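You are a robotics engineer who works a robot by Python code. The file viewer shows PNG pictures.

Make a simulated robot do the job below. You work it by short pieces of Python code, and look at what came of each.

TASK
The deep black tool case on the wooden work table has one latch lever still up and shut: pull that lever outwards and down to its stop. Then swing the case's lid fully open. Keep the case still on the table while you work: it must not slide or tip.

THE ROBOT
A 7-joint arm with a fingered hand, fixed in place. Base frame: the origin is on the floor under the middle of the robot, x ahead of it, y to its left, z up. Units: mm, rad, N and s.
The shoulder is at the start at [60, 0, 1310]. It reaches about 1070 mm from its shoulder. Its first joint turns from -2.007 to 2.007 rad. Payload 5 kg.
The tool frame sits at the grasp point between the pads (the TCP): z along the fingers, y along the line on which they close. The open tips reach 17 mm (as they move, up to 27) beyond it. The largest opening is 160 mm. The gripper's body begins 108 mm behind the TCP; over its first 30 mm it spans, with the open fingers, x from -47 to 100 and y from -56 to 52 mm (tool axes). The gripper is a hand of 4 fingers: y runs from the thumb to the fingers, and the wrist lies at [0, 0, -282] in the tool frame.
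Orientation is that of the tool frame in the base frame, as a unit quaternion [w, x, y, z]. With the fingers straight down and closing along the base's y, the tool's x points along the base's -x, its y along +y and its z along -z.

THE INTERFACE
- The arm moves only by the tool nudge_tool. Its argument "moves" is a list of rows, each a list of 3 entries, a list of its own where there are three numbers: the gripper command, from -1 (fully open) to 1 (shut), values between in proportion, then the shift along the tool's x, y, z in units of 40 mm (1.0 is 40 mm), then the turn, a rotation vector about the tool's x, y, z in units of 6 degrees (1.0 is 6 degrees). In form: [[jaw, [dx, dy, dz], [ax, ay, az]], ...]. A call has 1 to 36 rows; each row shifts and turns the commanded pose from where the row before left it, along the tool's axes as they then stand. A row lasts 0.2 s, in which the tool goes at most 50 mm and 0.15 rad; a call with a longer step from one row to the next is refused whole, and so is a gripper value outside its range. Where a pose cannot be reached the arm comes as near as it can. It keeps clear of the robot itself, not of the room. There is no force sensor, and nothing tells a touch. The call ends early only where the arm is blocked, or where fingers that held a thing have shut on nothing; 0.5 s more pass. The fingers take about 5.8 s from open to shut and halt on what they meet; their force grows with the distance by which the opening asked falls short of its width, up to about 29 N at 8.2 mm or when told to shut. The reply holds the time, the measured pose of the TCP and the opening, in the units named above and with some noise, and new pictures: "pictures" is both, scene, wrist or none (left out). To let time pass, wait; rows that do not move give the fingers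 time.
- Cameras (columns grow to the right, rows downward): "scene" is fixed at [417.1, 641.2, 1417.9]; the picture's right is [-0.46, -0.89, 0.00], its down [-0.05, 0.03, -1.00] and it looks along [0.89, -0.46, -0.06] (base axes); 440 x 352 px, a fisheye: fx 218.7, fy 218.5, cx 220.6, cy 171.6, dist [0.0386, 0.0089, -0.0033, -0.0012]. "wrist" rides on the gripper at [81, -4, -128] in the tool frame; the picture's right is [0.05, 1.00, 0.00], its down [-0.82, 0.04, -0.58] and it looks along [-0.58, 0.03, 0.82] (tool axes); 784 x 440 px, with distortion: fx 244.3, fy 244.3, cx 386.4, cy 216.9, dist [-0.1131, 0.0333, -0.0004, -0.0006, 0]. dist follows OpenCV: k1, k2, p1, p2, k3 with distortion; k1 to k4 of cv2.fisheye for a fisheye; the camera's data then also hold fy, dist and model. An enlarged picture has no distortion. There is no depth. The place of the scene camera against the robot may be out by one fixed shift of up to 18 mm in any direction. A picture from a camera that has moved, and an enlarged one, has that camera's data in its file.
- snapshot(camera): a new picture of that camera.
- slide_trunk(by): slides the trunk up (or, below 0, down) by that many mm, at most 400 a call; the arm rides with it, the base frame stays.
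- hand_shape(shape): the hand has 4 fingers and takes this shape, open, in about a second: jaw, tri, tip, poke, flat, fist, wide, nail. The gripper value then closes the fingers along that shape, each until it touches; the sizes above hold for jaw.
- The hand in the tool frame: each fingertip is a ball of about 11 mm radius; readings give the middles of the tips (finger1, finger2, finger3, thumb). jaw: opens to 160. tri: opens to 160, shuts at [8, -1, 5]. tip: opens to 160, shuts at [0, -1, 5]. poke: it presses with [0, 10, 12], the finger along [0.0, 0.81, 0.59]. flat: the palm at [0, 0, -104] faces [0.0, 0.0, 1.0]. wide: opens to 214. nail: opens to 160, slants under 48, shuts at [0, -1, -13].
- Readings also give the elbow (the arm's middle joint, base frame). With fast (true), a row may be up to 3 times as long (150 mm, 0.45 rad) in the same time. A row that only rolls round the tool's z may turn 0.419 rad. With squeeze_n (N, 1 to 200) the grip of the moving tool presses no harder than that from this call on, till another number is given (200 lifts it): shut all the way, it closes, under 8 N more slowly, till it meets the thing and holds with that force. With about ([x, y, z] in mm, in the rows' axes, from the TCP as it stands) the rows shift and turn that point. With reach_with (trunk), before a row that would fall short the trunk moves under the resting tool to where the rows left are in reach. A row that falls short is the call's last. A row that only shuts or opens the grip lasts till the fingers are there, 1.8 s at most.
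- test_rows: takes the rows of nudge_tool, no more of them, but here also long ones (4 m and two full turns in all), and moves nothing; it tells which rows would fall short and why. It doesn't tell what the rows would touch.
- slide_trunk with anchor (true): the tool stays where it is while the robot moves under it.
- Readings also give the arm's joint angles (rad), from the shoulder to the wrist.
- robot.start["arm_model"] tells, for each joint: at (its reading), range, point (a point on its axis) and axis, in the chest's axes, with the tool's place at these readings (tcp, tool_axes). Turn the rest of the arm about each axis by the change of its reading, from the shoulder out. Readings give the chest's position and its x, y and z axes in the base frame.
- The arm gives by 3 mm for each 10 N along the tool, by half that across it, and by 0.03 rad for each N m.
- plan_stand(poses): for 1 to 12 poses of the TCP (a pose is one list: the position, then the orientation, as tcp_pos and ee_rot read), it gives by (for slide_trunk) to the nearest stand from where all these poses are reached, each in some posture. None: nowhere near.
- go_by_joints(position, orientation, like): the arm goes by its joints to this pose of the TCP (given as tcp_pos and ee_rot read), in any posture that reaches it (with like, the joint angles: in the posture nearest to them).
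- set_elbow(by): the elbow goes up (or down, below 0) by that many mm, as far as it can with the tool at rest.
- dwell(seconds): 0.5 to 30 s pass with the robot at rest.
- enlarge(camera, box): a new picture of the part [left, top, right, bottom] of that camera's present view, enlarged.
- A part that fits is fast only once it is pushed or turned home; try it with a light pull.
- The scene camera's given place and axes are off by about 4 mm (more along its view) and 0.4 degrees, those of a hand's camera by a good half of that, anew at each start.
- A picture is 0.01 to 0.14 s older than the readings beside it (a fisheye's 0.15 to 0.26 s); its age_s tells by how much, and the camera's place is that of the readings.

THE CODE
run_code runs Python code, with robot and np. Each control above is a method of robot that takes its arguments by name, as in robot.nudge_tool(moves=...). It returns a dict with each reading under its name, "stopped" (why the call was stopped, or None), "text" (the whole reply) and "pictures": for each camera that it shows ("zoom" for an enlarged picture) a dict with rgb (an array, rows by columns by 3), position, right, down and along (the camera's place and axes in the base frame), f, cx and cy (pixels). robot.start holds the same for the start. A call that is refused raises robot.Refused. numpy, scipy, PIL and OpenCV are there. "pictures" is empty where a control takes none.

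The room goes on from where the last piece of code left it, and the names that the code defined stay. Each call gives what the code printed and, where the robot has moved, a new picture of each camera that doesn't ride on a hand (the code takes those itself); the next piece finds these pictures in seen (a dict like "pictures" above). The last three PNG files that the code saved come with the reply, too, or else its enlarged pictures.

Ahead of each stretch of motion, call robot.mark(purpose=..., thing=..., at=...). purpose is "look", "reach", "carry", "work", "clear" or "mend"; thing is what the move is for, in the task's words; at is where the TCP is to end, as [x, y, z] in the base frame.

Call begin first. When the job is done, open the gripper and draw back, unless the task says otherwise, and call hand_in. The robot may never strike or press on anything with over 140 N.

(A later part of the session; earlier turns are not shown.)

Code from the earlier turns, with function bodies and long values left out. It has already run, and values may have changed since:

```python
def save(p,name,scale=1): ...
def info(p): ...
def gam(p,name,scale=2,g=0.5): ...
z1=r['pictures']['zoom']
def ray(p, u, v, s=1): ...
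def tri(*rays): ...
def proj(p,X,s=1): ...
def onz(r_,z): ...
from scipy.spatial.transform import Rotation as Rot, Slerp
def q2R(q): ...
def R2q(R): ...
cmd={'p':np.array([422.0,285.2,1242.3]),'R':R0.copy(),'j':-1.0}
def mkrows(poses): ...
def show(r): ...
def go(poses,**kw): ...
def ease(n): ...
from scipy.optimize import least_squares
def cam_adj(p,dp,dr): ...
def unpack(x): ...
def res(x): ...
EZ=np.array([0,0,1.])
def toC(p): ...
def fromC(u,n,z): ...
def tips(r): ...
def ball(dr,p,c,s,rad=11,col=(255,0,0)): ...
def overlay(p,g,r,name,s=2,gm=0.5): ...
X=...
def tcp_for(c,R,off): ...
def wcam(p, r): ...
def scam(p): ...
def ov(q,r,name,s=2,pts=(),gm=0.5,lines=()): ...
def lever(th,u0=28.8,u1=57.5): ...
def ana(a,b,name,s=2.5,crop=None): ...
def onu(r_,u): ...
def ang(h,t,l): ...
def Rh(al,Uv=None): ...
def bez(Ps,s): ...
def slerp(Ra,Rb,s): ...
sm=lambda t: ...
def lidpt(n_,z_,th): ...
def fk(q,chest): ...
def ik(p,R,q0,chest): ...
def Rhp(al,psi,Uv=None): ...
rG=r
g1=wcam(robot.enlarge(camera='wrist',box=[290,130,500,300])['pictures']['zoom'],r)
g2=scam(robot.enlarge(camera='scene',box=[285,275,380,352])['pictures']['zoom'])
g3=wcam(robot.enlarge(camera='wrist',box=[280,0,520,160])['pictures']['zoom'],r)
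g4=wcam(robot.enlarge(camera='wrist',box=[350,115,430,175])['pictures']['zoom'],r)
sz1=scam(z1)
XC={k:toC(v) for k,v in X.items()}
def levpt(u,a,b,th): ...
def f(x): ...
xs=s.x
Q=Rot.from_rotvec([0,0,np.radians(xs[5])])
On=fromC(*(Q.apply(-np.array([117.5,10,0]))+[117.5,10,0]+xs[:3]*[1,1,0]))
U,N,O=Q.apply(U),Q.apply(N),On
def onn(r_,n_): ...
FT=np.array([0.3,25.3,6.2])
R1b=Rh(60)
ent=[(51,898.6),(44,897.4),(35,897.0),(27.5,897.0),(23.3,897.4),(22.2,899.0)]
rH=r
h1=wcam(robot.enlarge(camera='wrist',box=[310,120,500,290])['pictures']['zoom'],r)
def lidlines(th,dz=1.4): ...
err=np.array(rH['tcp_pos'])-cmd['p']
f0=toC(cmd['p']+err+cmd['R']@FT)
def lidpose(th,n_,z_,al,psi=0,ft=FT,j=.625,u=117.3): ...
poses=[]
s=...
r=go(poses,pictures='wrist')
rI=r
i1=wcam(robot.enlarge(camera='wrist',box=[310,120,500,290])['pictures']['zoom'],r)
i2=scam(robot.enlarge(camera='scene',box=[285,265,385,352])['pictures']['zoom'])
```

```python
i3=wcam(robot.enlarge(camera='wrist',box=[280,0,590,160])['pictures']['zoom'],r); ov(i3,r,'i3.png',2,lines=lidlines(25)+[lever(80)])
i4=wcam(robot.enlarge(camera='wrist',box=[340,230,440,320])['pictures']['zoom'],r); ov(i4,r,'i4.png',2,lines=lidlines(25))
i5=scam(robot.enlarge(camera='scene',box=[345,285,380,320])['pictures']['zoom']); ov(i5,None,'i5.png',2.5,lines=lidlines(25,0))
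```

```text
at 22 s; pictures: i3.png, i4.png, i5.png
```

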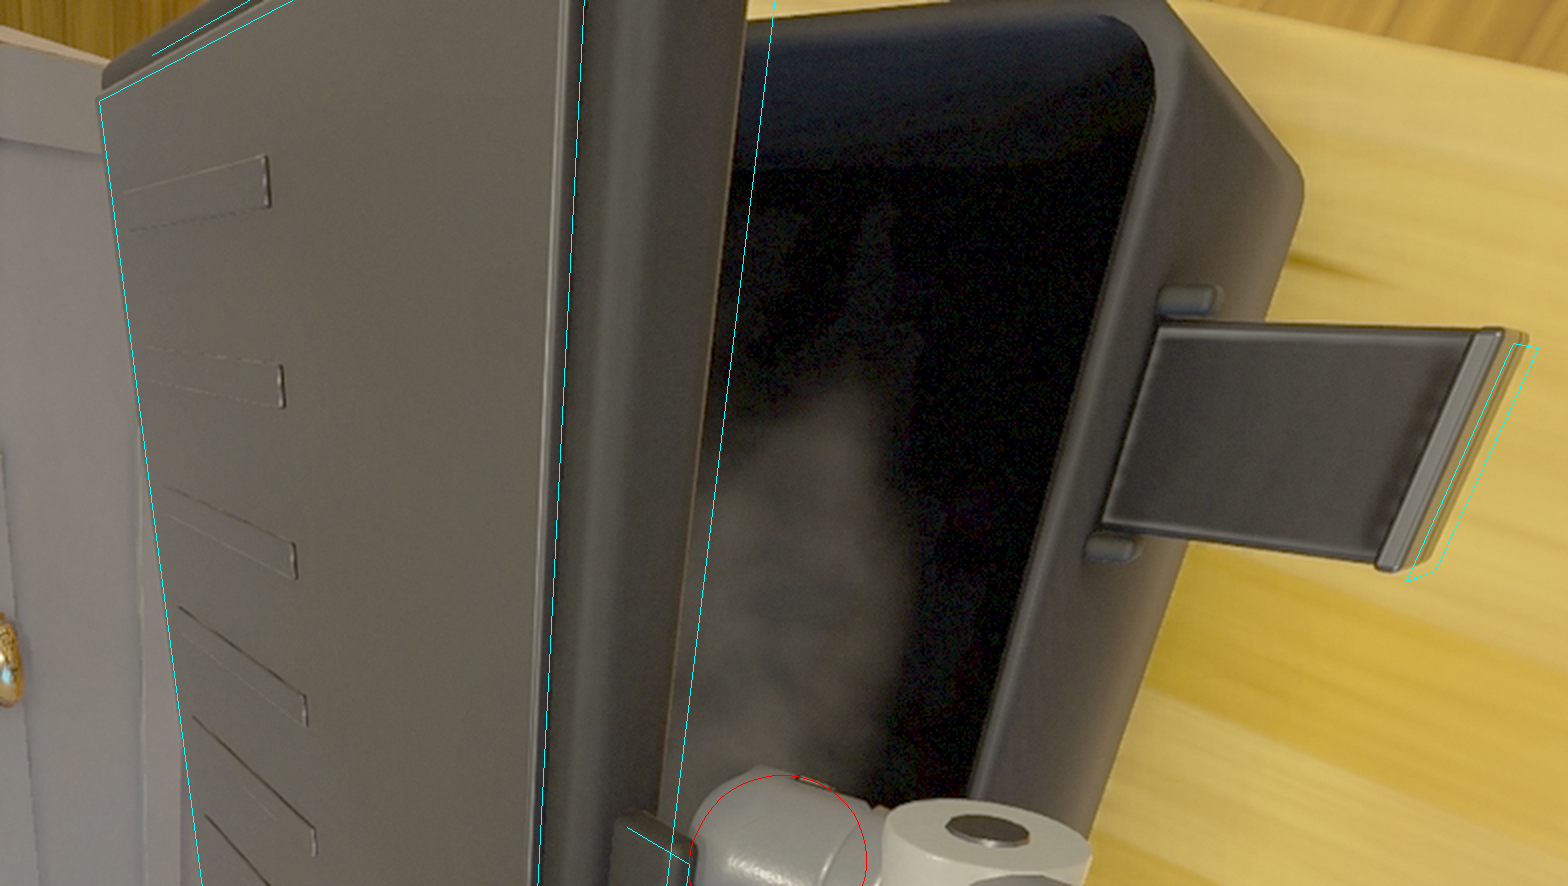

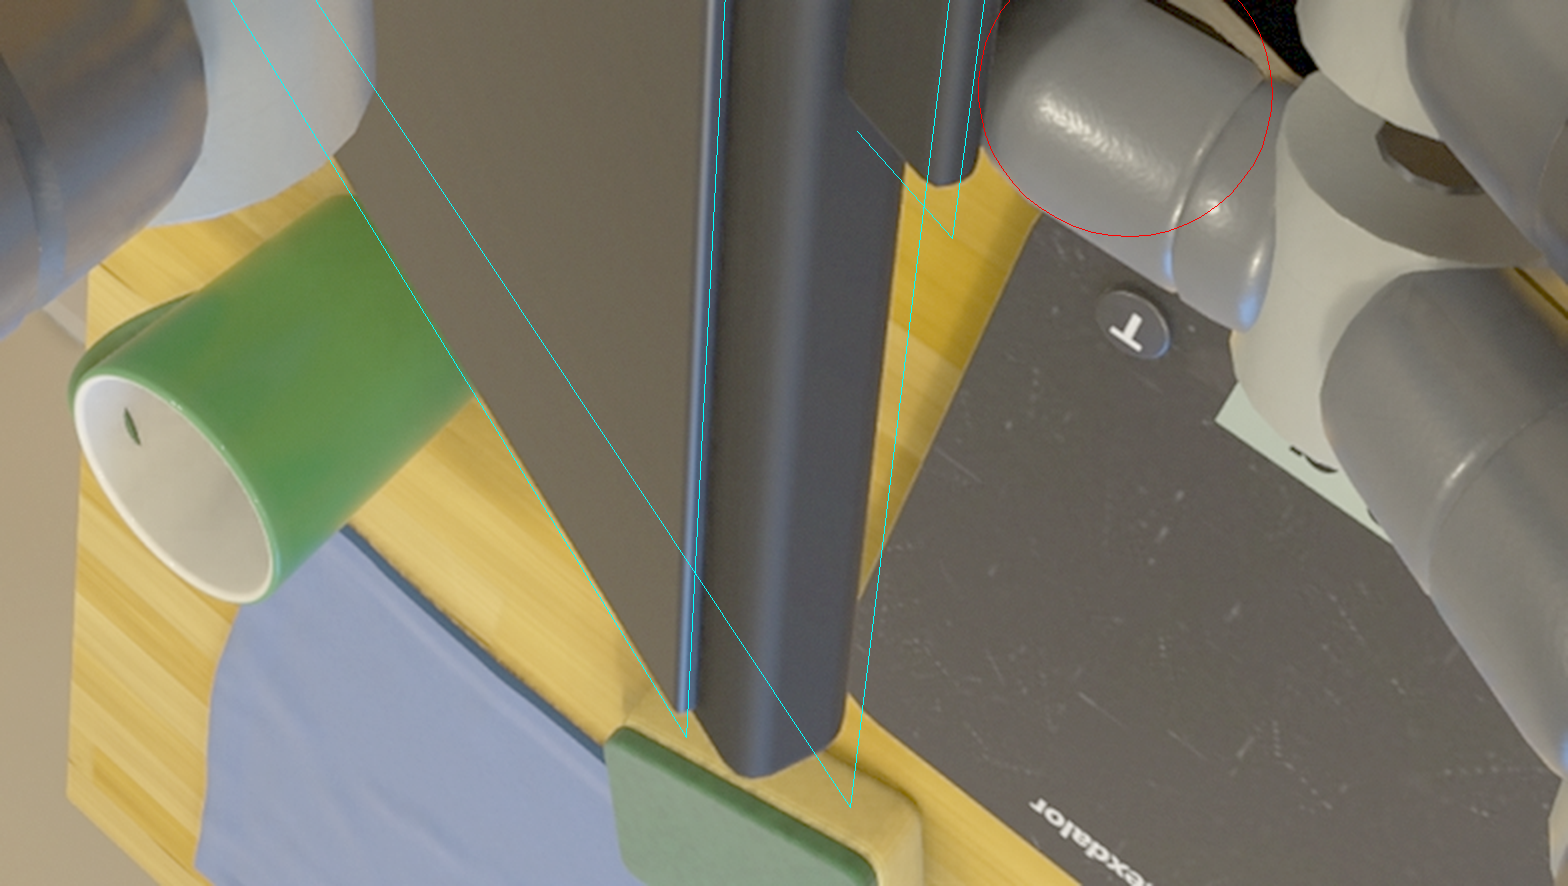

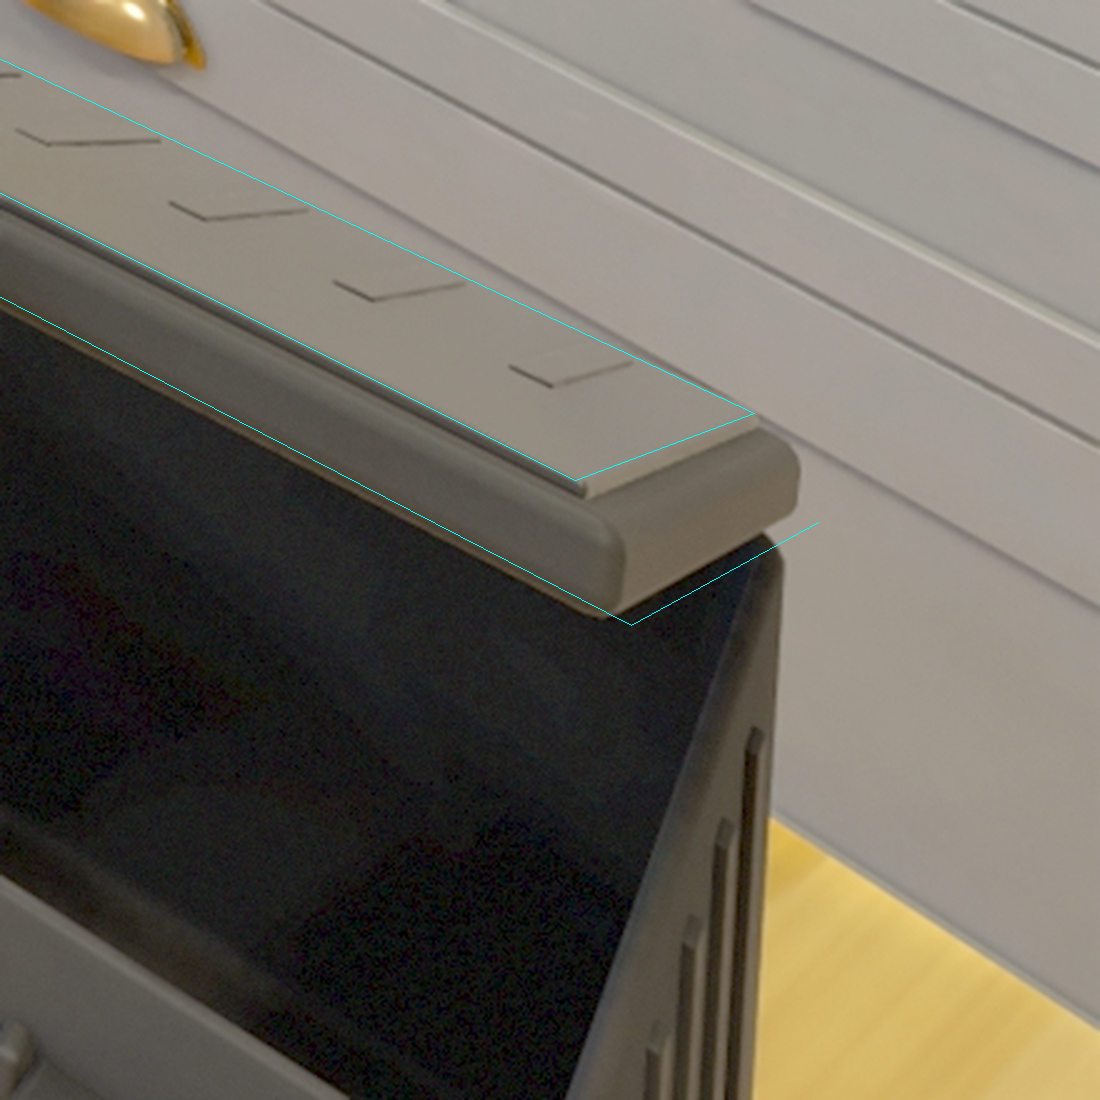

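```python
def swingpose(th,j=.625,dz=0,dn=0,PSI=22):
    lag=5*sm((th-25)/70); psi=PSI*sm((th-35)/75)
    a=np.radians(th+10); ax=-N*np.sin(a)+EZ*np.cos(a)
    R=Rot.from_rotvec(ax*np.radians(psi)).as_matrix()@Rh(60-th+lag)
    n_=f0[1]-1-3*sm((th-25)/55)+dn
    ft=FT+[0,(.625-j)*40,0]
    return (tcp_for((117.3,*lidpt(n_,f0[2]+2.5+dz,th)),R,ft)-err,R,j)
print(swingpose(25)[0],cmd['p'],swingpose(100)[1][:,2])
ths=list(range(30,126,5))
for PSI in(22,30):
    t=robot.test_rows(moves=mkrows([swingpose(th,PSI=PSI) for th in ths])); print(PSI,len(ths),t['text'])
    q=np.array(rI['joint angles'])
    for th in ths:
        p,R,_=swingpose(th,PSI=PSI); q,e=ik(p,R,q,np.array([0,0,1308.]))
        if th%10==0 and th>60: print(th,q.round(2),round(e,1))
```

```text
[ 746.17722409   80.39972449 1010.07273385] [ 746.17722409   80.39972449 1010.07273385] [ 0.22524255  0.61057021 -0.75925609]
22 20 would fall short: row 18, 19, 20 (row 18: the arm is stretched; short by 16.0 mm and 0.087 rad; no clear posture reaches the last pose from here; it does with the tool turned by [-0.279, -0.157, -0.419] rad about the base axes; with reach_with the robot looks for a place from which the rows are in reach)
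fingertips at the last pose, as now bent (base frame): [[776.0, -203.0, 1077.0], [806.0, -205.0, 1084.0], [834.0, -208.0, 1093.0], [815.0, -233.0, 1041.0]]
70 [ 0.2   0.85  0.14  1.23 -0.23  1.11 -2.27] 0.0
80 [ 0.38  0.89  0.24  1.18 -0.12  1.16 -2.46] 0.0
90 [ 0.51  0.99  0.32  1.06 -0.05  1.27 -2.62] 0.0
100 [ 0.6   1.15  0.37  0.86 -0.04  1.48 -2.76] 0.0
110 [ 0.58  1.44  0.36  0.36 -0.13  1.9  -2.88] 0.3
120 [ 0.62  1.58  0.41  0.2  -0.12  2.03 -2.91] 31.3
30 20 would fall short: row 19, 20 (row 19: the arm is stretched; short by 10.0 mm and 0.052 rad; no clear posture reaches the last pose from here; it does with the tool turned by [0.122, -0.262, -0.436] rad about the base axes; with reach_with the robot looks for a place from which the rows are in reach)
fingertips at the last pose, as now bent (base frame): [[777.0, -201.0, 1075.0], [805.0, -205.0, 1084.0], [833.0, -211.0, 1096.0], [817.0, -233.0, 1041.0]]
70 [ 0.24  0.81  0.17  1.31 -0.19  1.   -2.27] 0.0
80 [ 0.44  0.85  0.31  1.29 -0.05  1.   -2.48] 0.0
90 [ 0.6   0.95  0.42  1.21  0.04  1.08 -2.65] 0.0
100 [ 0.7   1.09  0.48  1.06  0.08  1.24 -2.78] 0.0
110 [ 0.72  1.29  0.5   0.78  0.04  1.51 -2.86] 0.0
120 [ 0.64  1.6   0.47  0.21 -0.06  1.94 -2.92] 9.2
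at 22 s; pictures: scene
```

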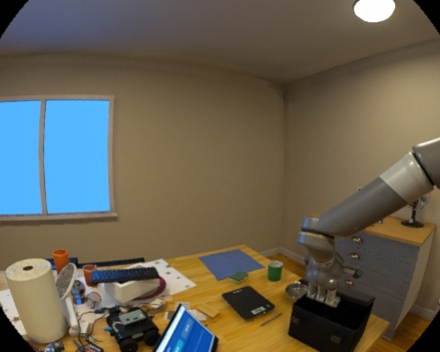

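```python
poses=[swingpose(25+67*s,PSI=25) for s in ease(20)]
r=go(poses,pictures='wrist'); rJ=r; print([toC(x).round(1) for x in tips(r)])
gam(r['pictures']['wrist'],'w4.png',2)
j1=wcam(robot.enlarge(camera='wrist',box=[290,100,510,310])['pictures']['zoom'],r); ov(j1,r,'j1.png',2,lines=lidlines(92))
j2=scam(robot.enlarge(camera='scene',box=[285,215,395,352])['pictures']['zoom']); ov(j2,r,'j2.png',2.5,lines=lidlines(92,0)+[lever(80),lever(80,177.2,205.8)])
```

```text
stopped None
t 26.4
tcp_pos [786.7, -119.2, 1113.2]
ee_rot [0.161, -0.104, 0.949, 0.249]
finger_gap 30.4
fingertips [[29.3, 25.2, 6.0], [-0.2, 25.9, 5.7], [-30.1, 24.4, 5.7], [0.0, -27.0, 3.3]]
joint angles [0.567, 0.995, 0.361, 1.1, 0.007, 1.227, -2.669]
elbow [356.3, -171.4, 1489.2]
chest position [0.8, 0.6, 1309.3]
cmd [ 788.  -119.3 1111.3] err [-1.3  0.1  1.9] [ 0.18 -0.05  0.16]
[array([  89.6, -191. , 1108.9]), array([ 116.9, -192.7, 1120. ]), array([ 144.9, -196.2, 1130. ]), array([ 121. , -241. , 1098.6])]
at 26 s; pictures: scene, w4.png, j1.png, j2.png
```

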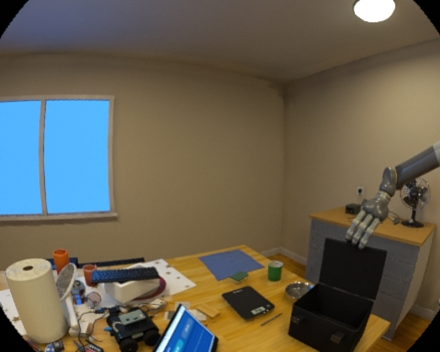

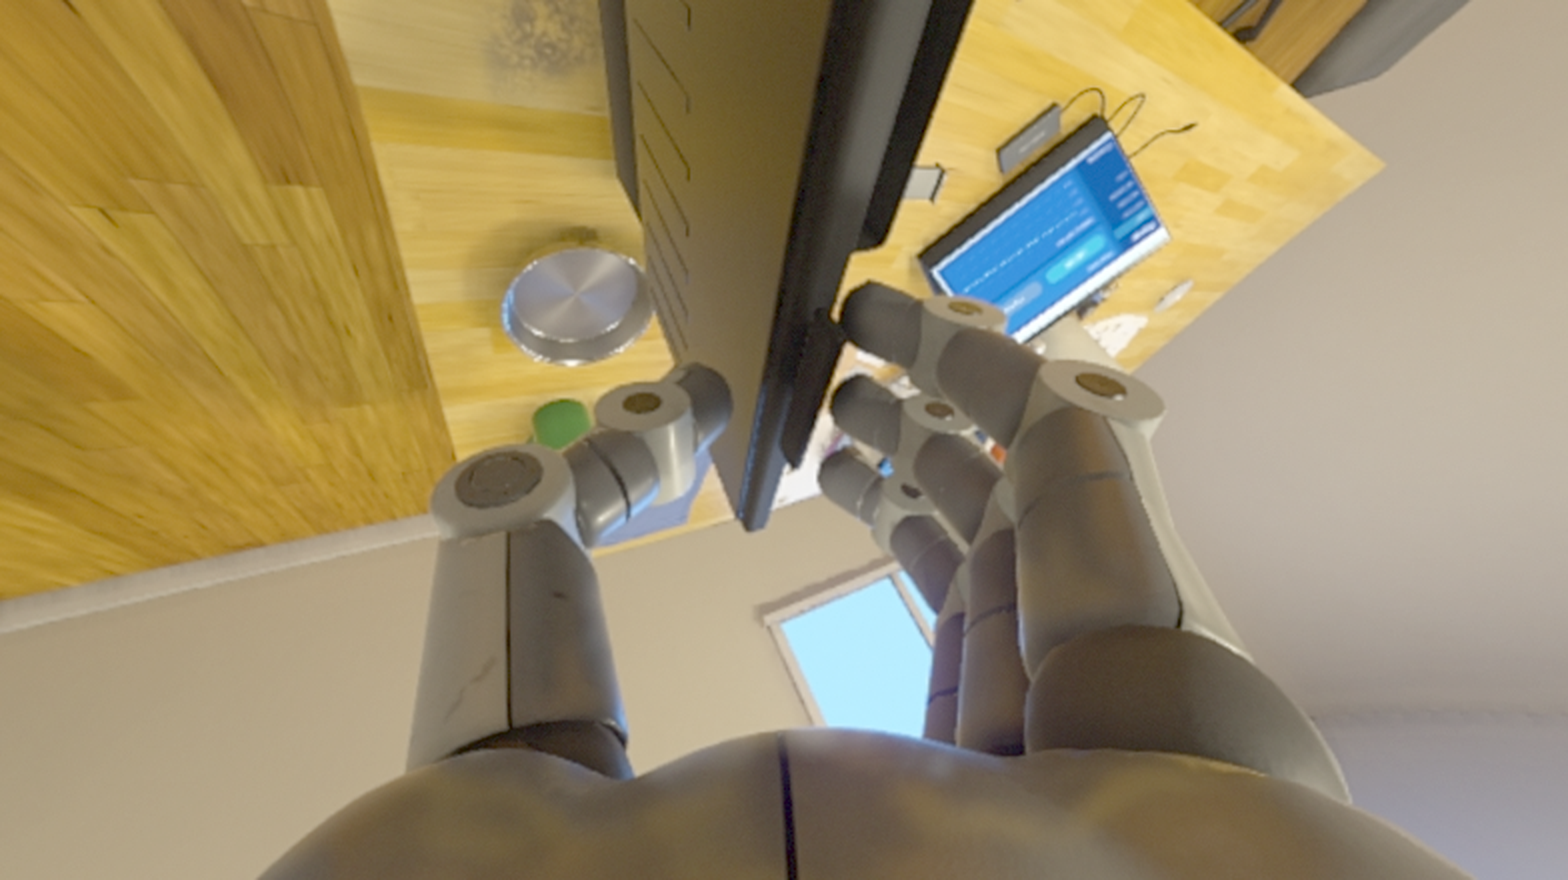

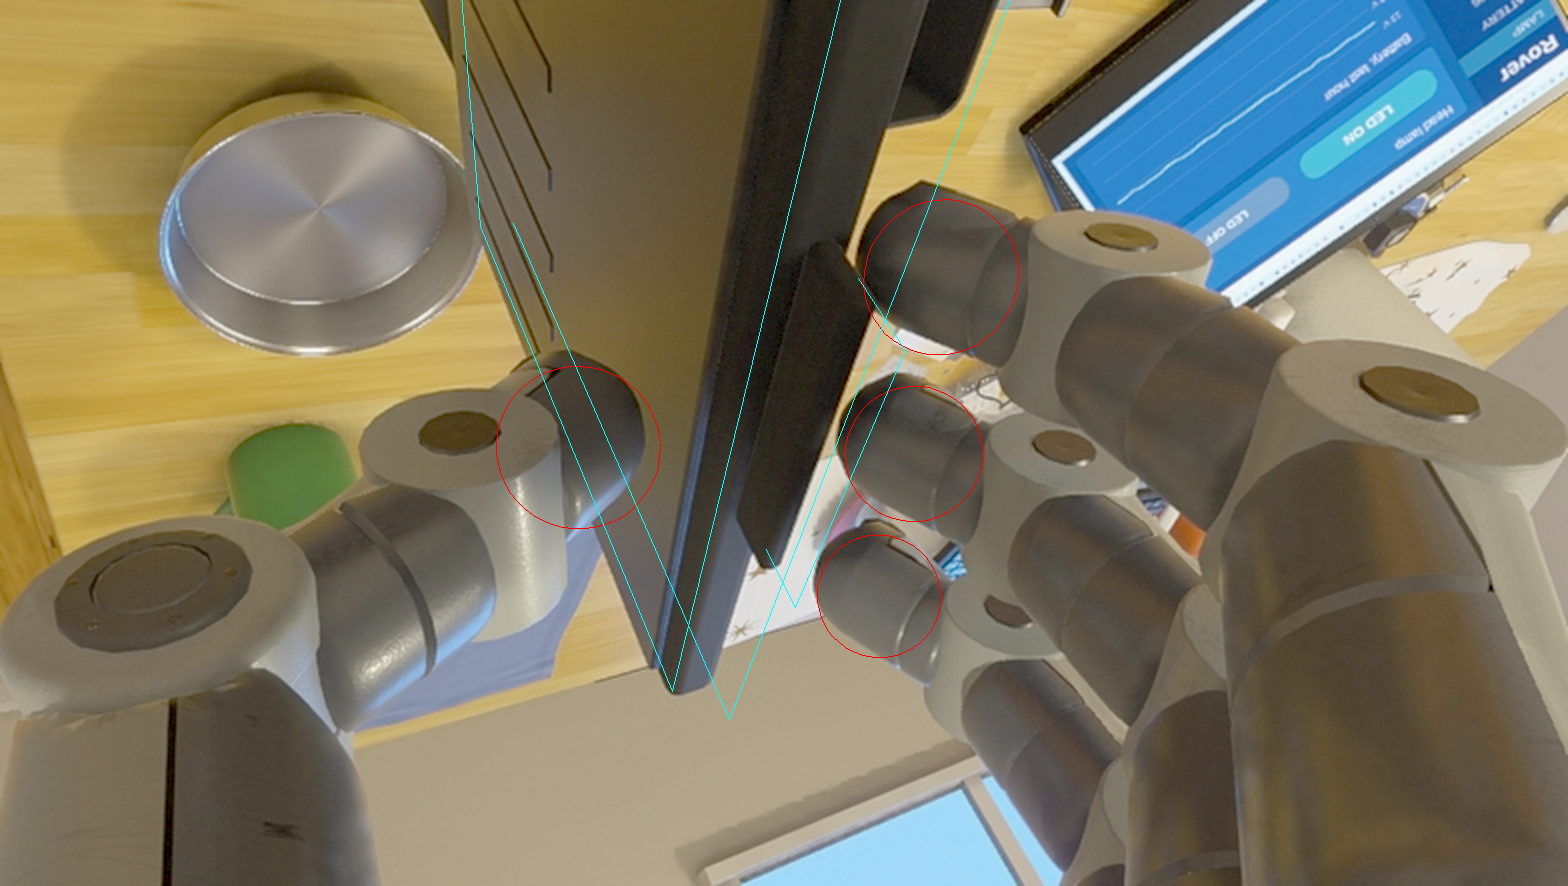

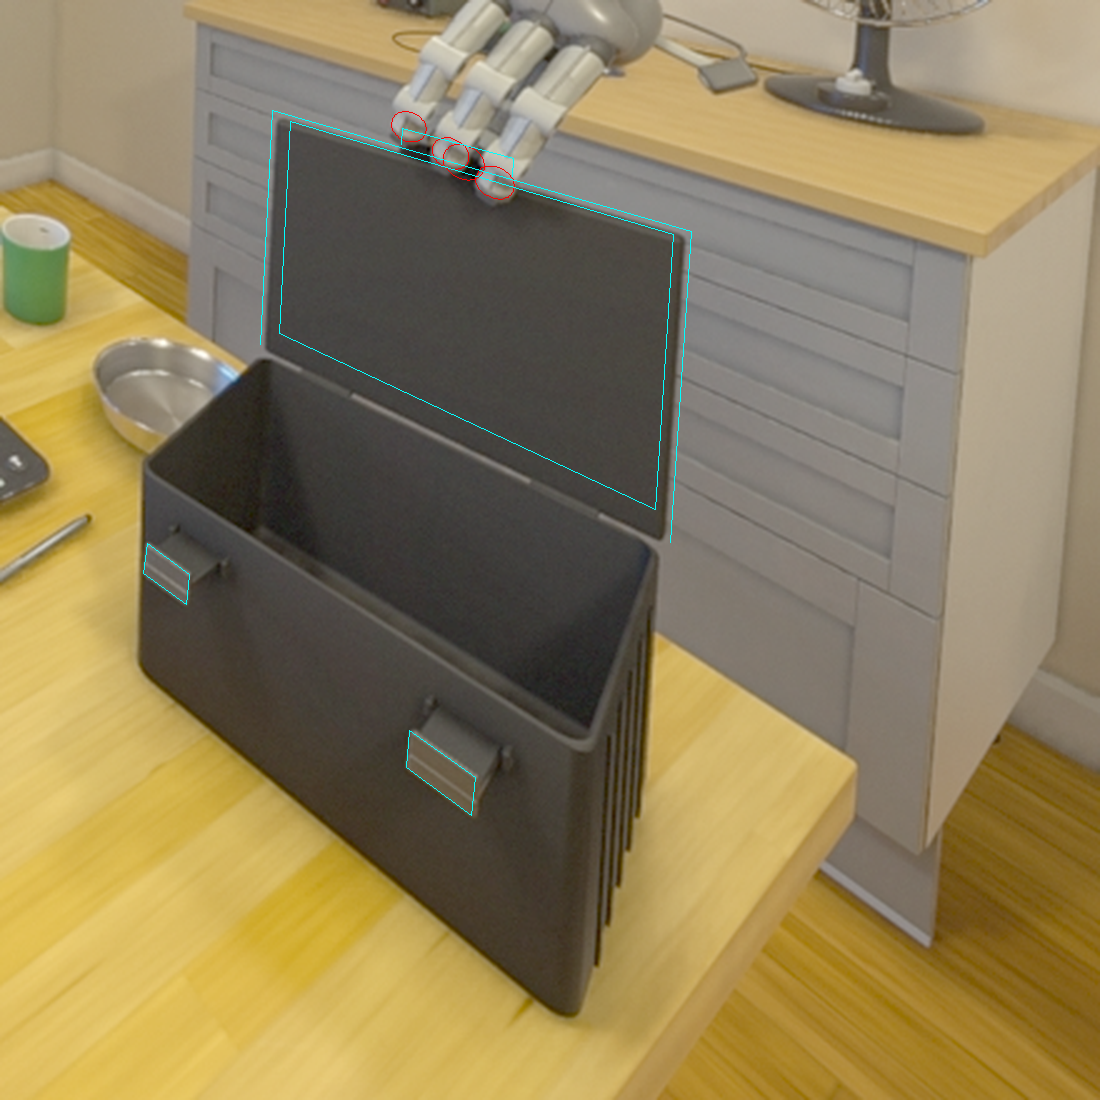

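```python
j3=wcam(robot.enlarge(camera='wrist',box=[290,100,510,310])['pictures']['zoom'],r); ana(j1,j3,'j13.png',2)
BOXL=[345,238,395,312]; BOXF=[325,312,365,352]
k0=scam(robot.enlarge(camera='scene',box=BOXL)['pictures']['zoom']); ov(k0,None,'k0.png',2.5,lines=lidlines(92,0))
kf0=scam(robot.enlarge(camera='scene',box=BOXF)['pictures']['zoom'])
j4=wcam(robot.enlarge(camera='wrist',box=[320,125,470,275])['pictures']['zoom'],r); ov(j4,None,'j4.png',2,gm=0.35)
```

```text
at 26 s; pictures: j13.png, k0.png, j4.png
```

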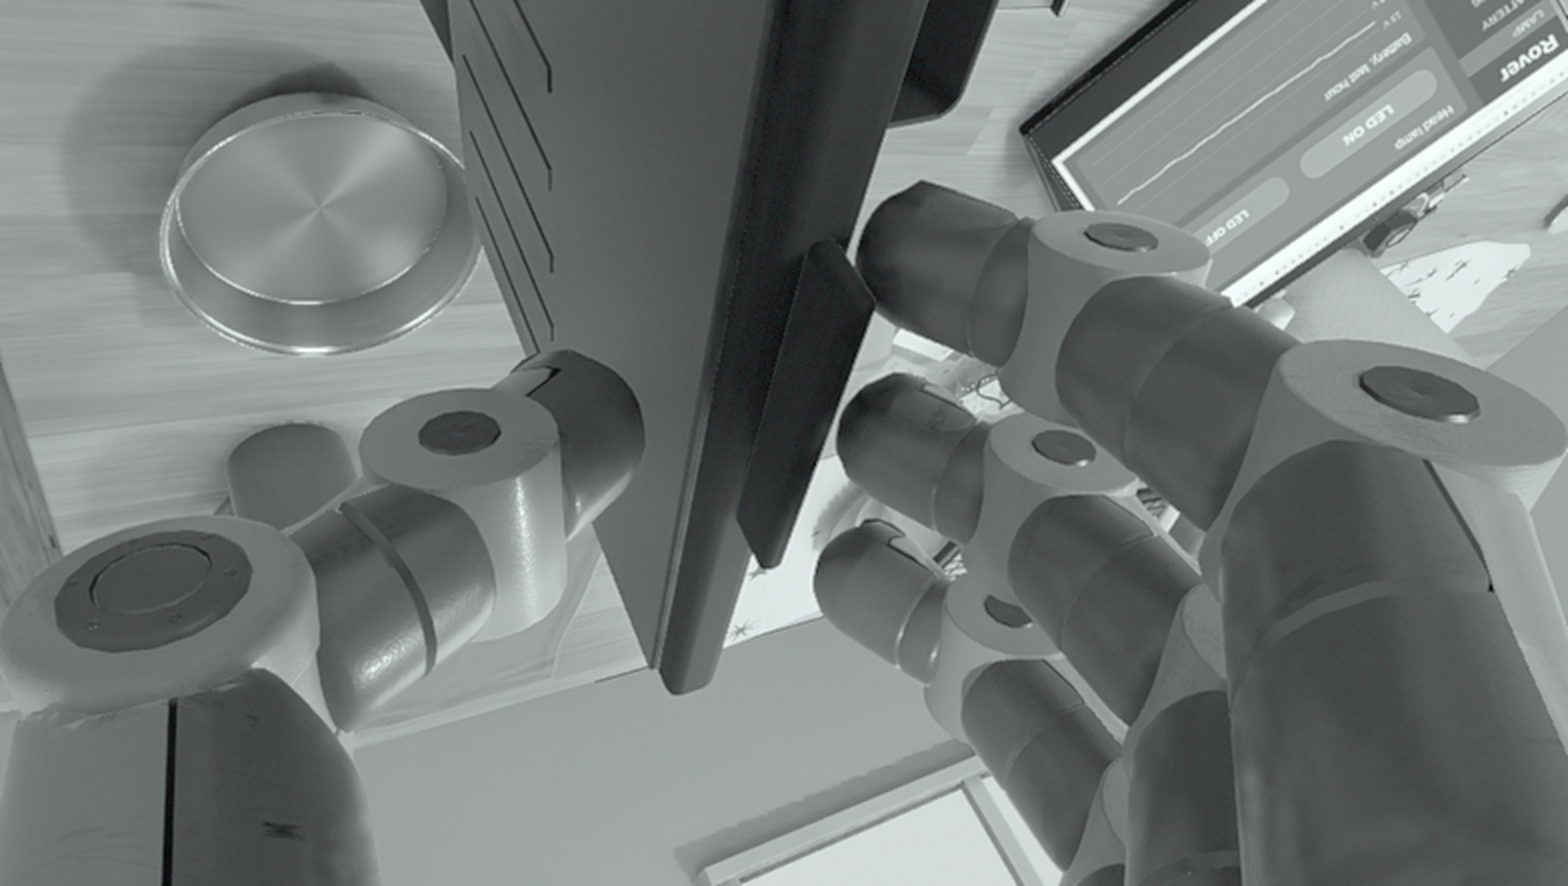

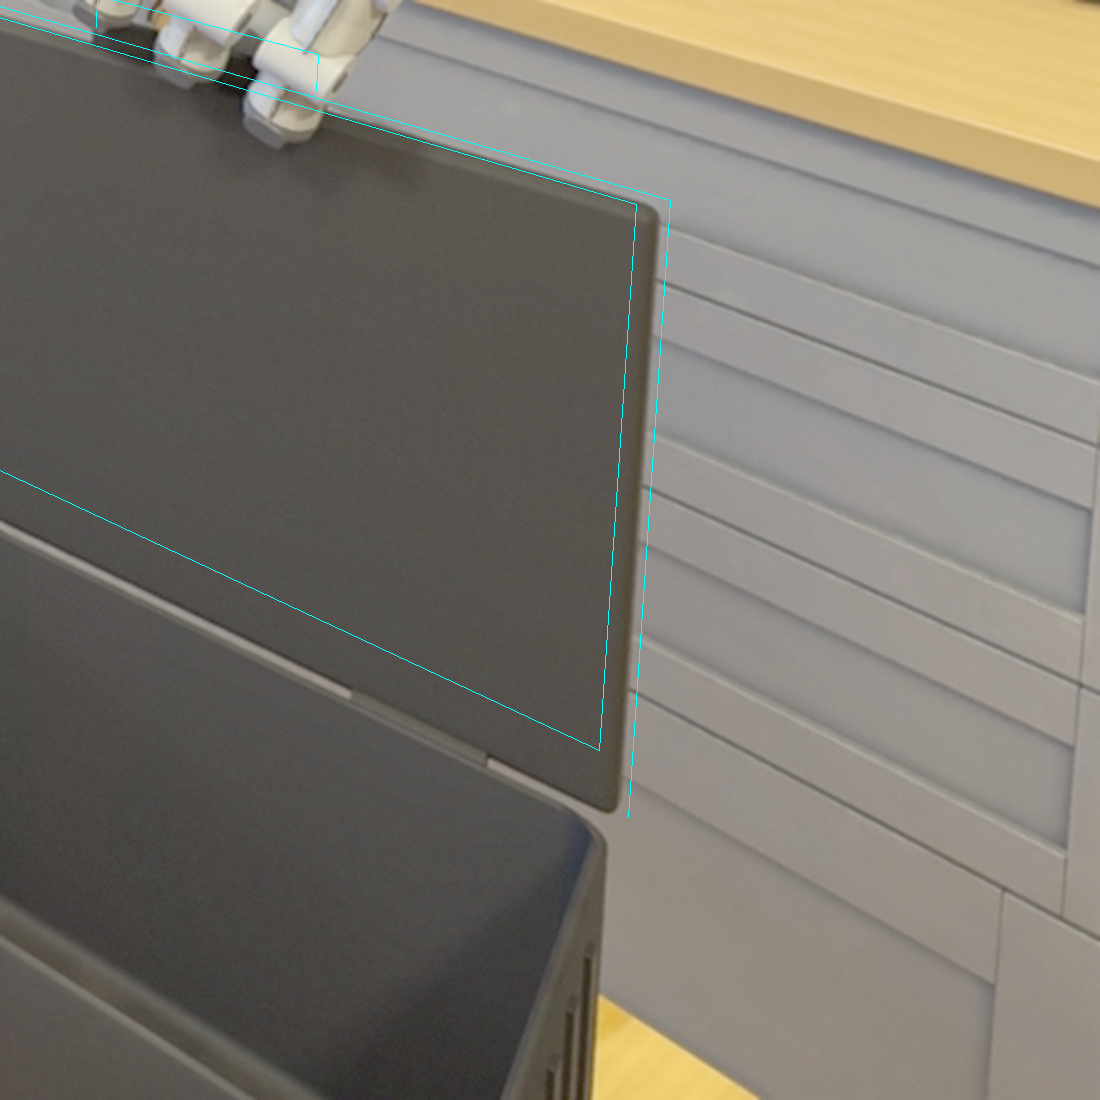

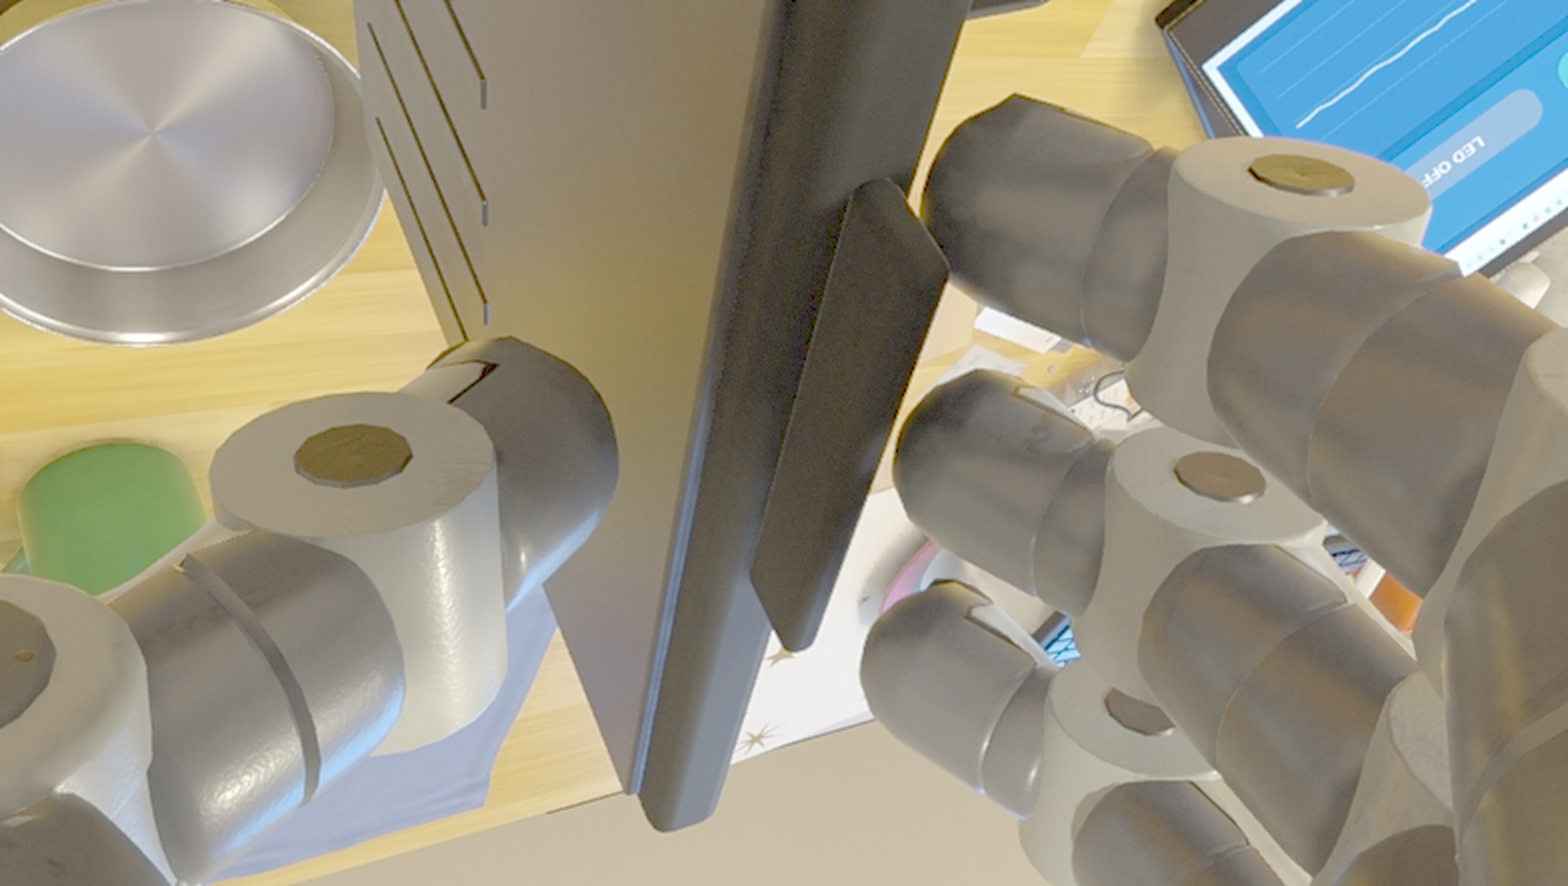

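```python
import cv2
def gr(p): 
    g=np.sqrt(p['rgb'].mean(2).astype(np.float32)/255); return cv2.GaussianBlur(g,(0,0),1.2)
def shift(a,b,roi,m=25):
    A,B=gr(a),gr(b); x0,y0,x1,y1=roi
    Bp=cv2.copyMakeBorder(B,m,m,m,m,cv2.BORDER_REPLICATE)
    c=cv2.matchTemplate(Bp[y0:y1+2*m,x0:x1+2*m],A[y0:y1,x0:x1],cv2.TM_CCOEFF_NORMED)
    y,x=np.unravel_index(c.argmax(),c.shape)
    sub=lambda l,c_,r_: 0.5*(l-r_)/(l-2*c_+r_)
    dx=sub(*c[y,x-1:x+2]) if 0<x<2*m else 0; dy=sub(*c[y-1:y+2,x]) if 0<y<2*m else 0
    return np.round([x-m+dx,y-m+dy,c.max()],2)
pc=proj(kf0,fromC(10,20,890)).astype(int); ROIF=(max(pc[0]-110,0),max(pc[1]-90,0),min(pc[0]+90,440),min(pc[1]+70,440)); print(ROIF,'px per mm up',proj(kf0,fromC(10,20,891))-proj(kf0,fromC(10,20,890)))
def check(r):
    global kf,jw
    kf=scam(robot.enlarge(camera='scene',box=BOXF)['pictures']['zoom'])
    jw=wcam(robot.enlarge(camera='wrist',box=[320,125,470,275])['pictures']['zoom'],r)
    a=shift(kf0,kf,ROIF); b=shift(j4,jw,(345,80,440,200),60)
    print('case shift px',a,'lid in hand px',b); return a,b
cur=92
def step(to,n=3):
    global cur
    r=go([swingpose(cur+(to-cur)*s,PSI=25) for s in ease(n)]); cur=to; return r
r=step(96.5,4); check(r); ov(jw,None,'jw.png',2,gm=.35); ana(kf0,kf,'kf.png',2)
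```

```text
(np.int64(126), np.int64(144), np.int64(326), np.int64(304)) px per mm up [ 0.10382711 -1.90497292]
stopped None
t 27.7
tcp_pos [790.2, -133.8, 1108.7]
ee_rot [0.17, -0.095, 0.938, 0.286]
finger_gap 30.4
fingertips [[29.3, 25.2, 6.0], [-0.2, 25.9, 5.7], [-30.1, 24.4, 5.7], [-0.2, -28.0, 4.4]]
joint angles [0.609, 1.061, 0.389, 1.019, 0.016, 1.307, -2.726]
elbow [360.3, -190.3, 1463.6]
chest position [0.9, 0.7, 1309.3]
cmd [ 791.2 -134.9 1108.7] err [-1.   1.1 -0. ] [ 0.12 -0.05  0.11]
case shift px [-0.01 -0.02  1.  ] lid in hand px [-52.64  -3.83   0.95]
at 28 s; pictures: scene, jw.png, kf.png
```

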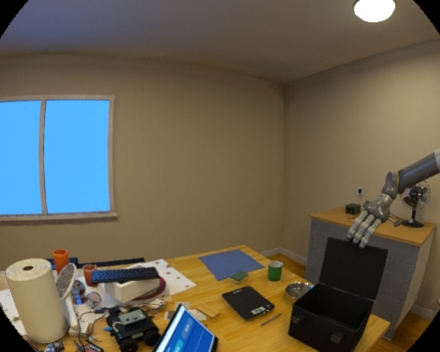

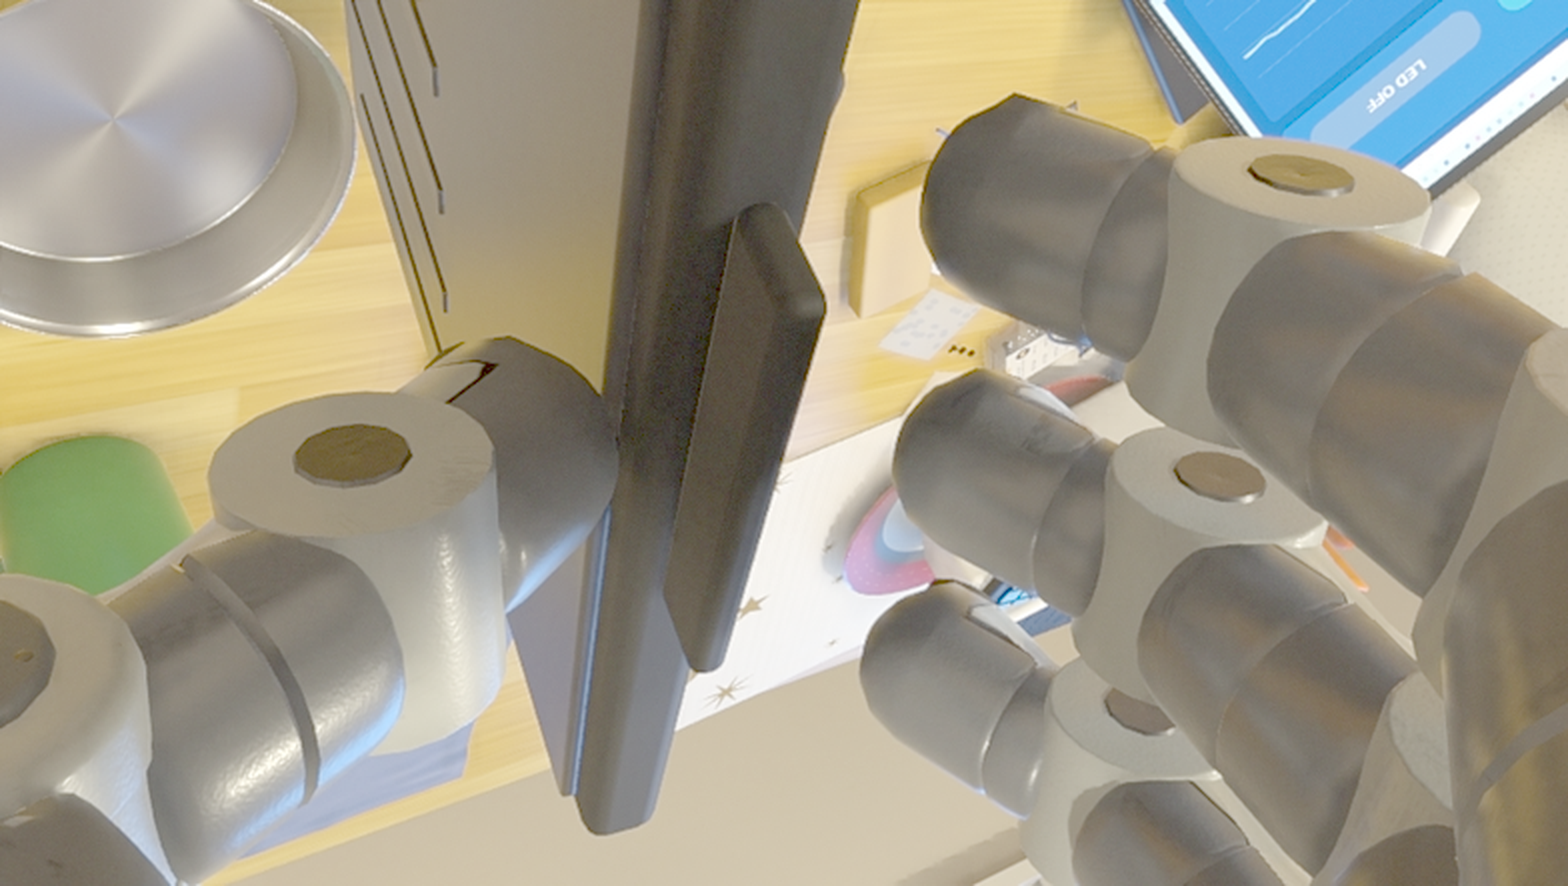

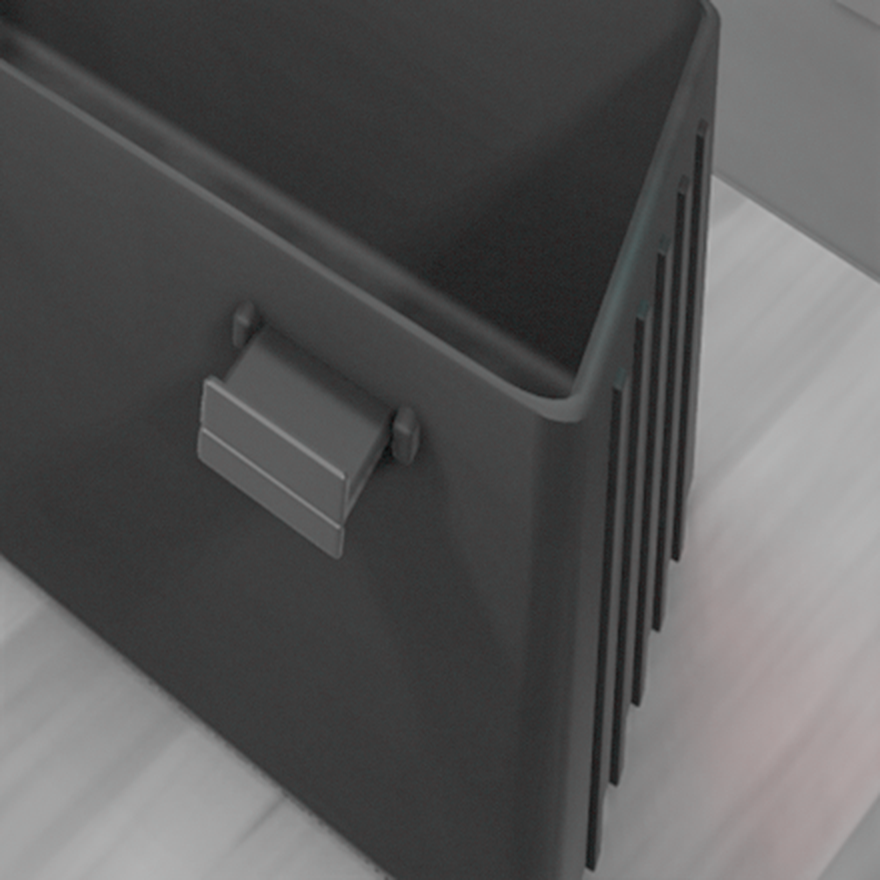

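```python
H=np.array([-194.,908]); Rf=cmd['R']
th0=toC(cmd['p']+Rf@[0,-28,4]); print(th0)
poses=[]; n=16
for i in range(1,n+1):
    t=i/n; s=0.6*t+0.4*sm(t); g=30+80*min(1,i/15)
    a=lidpt(th0[1],th0[2],19*s); a=H+(a-H)*(1-0.025*s)
    poses.append((fromC(th0[0],*a)-Rf@[0,-13-g/2,4],Rf,1-g/80))
print([toC(p+R@[30,11+(1-j)*40,6]).round(0).tolist() for p,R,j in poses[::3]])
print(robot.test_rows(moves=mkrows(poses))['text'])
r=go(poses,pictures='wrist'); rK=r; print([toC(x).round(1) for x in tips(r)])
gam(r['pictures']['wrist'],'w5.png',2)
kf=scam(robot.enlarge(camera='scene',box=BOXF)['pictures']['zoom']); print('case shift',shift(kf0,kf,ROIF))
m1=wcam(robot.enlarge(camera='wrist',box=[230,90,520,320])['pictures']['zoom'],r); ov(m1,r,'m1.png',2,lines=lidlines(105)[:2]+lidlines(110)[:2]+lidlines(115)[:2])
m2=scam(robot.enlarge(camera='scene',box=[285,215,395,352])['pictures']['zoom']); ov(m2,r,'m2.png',2.5,lines=[lever(80),lever(80,177.2,205.8)])
```

```text
[ 122.79030647 -256.64813206 1091.5123673 ]
[[90.0, -204.0, 1108.0], [88.0, -200.0, 1111.0], [87.0, -198.0, 1112.0], [85.0, -196.0, 1112.0], [83.0, -193.0, 1113.0], [82.0, -191.0, 1112.0]]
every row is in reach
fingertips at the last pose, as now bent (base frame): [[758.0, -132.0, 1092.0], [785.0, -129.0, 1104.0], [813.0, -127.0, 1114.0], [799.0, -174.0, 1078.0]]
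stopped None
t 32.1
tcp_pos [790.3, -153.7, 1093.9]
ee_rot [0.17, -0.095, 0.938, 0.286]
finger_gap 107.6
fingertips [[30.2, 65.0, 7.1], [0.0, 64.7, 7.0], [-29.6, 66.0, 7.2], [0.4, -67.5, 4.8]]
joint angles [0.621, 1.108, 0.382, 0.963, -0.005, 1.339, -2.756]
elbow [364.7, -199.0, 1451.7]
chest position [0.9, 0.7, 1309.3]
cmd [ 791.2 -154.3 1094.6] err [-0.9  0.6 -0.7] [ 0.12 -0.05  0.11]
[array([  81.9, -190.2, 1109.9]), array([ 109.7, -193.8, 1121.1]), array([ 136.9, -195.9, 1132.6]), array([ 122.1, -308.2, 1056. ])]
case shift [-0.01 -0.03  1.  ]
at 32 s; pictures: scene, w5.png, m1.png, m2.png
```

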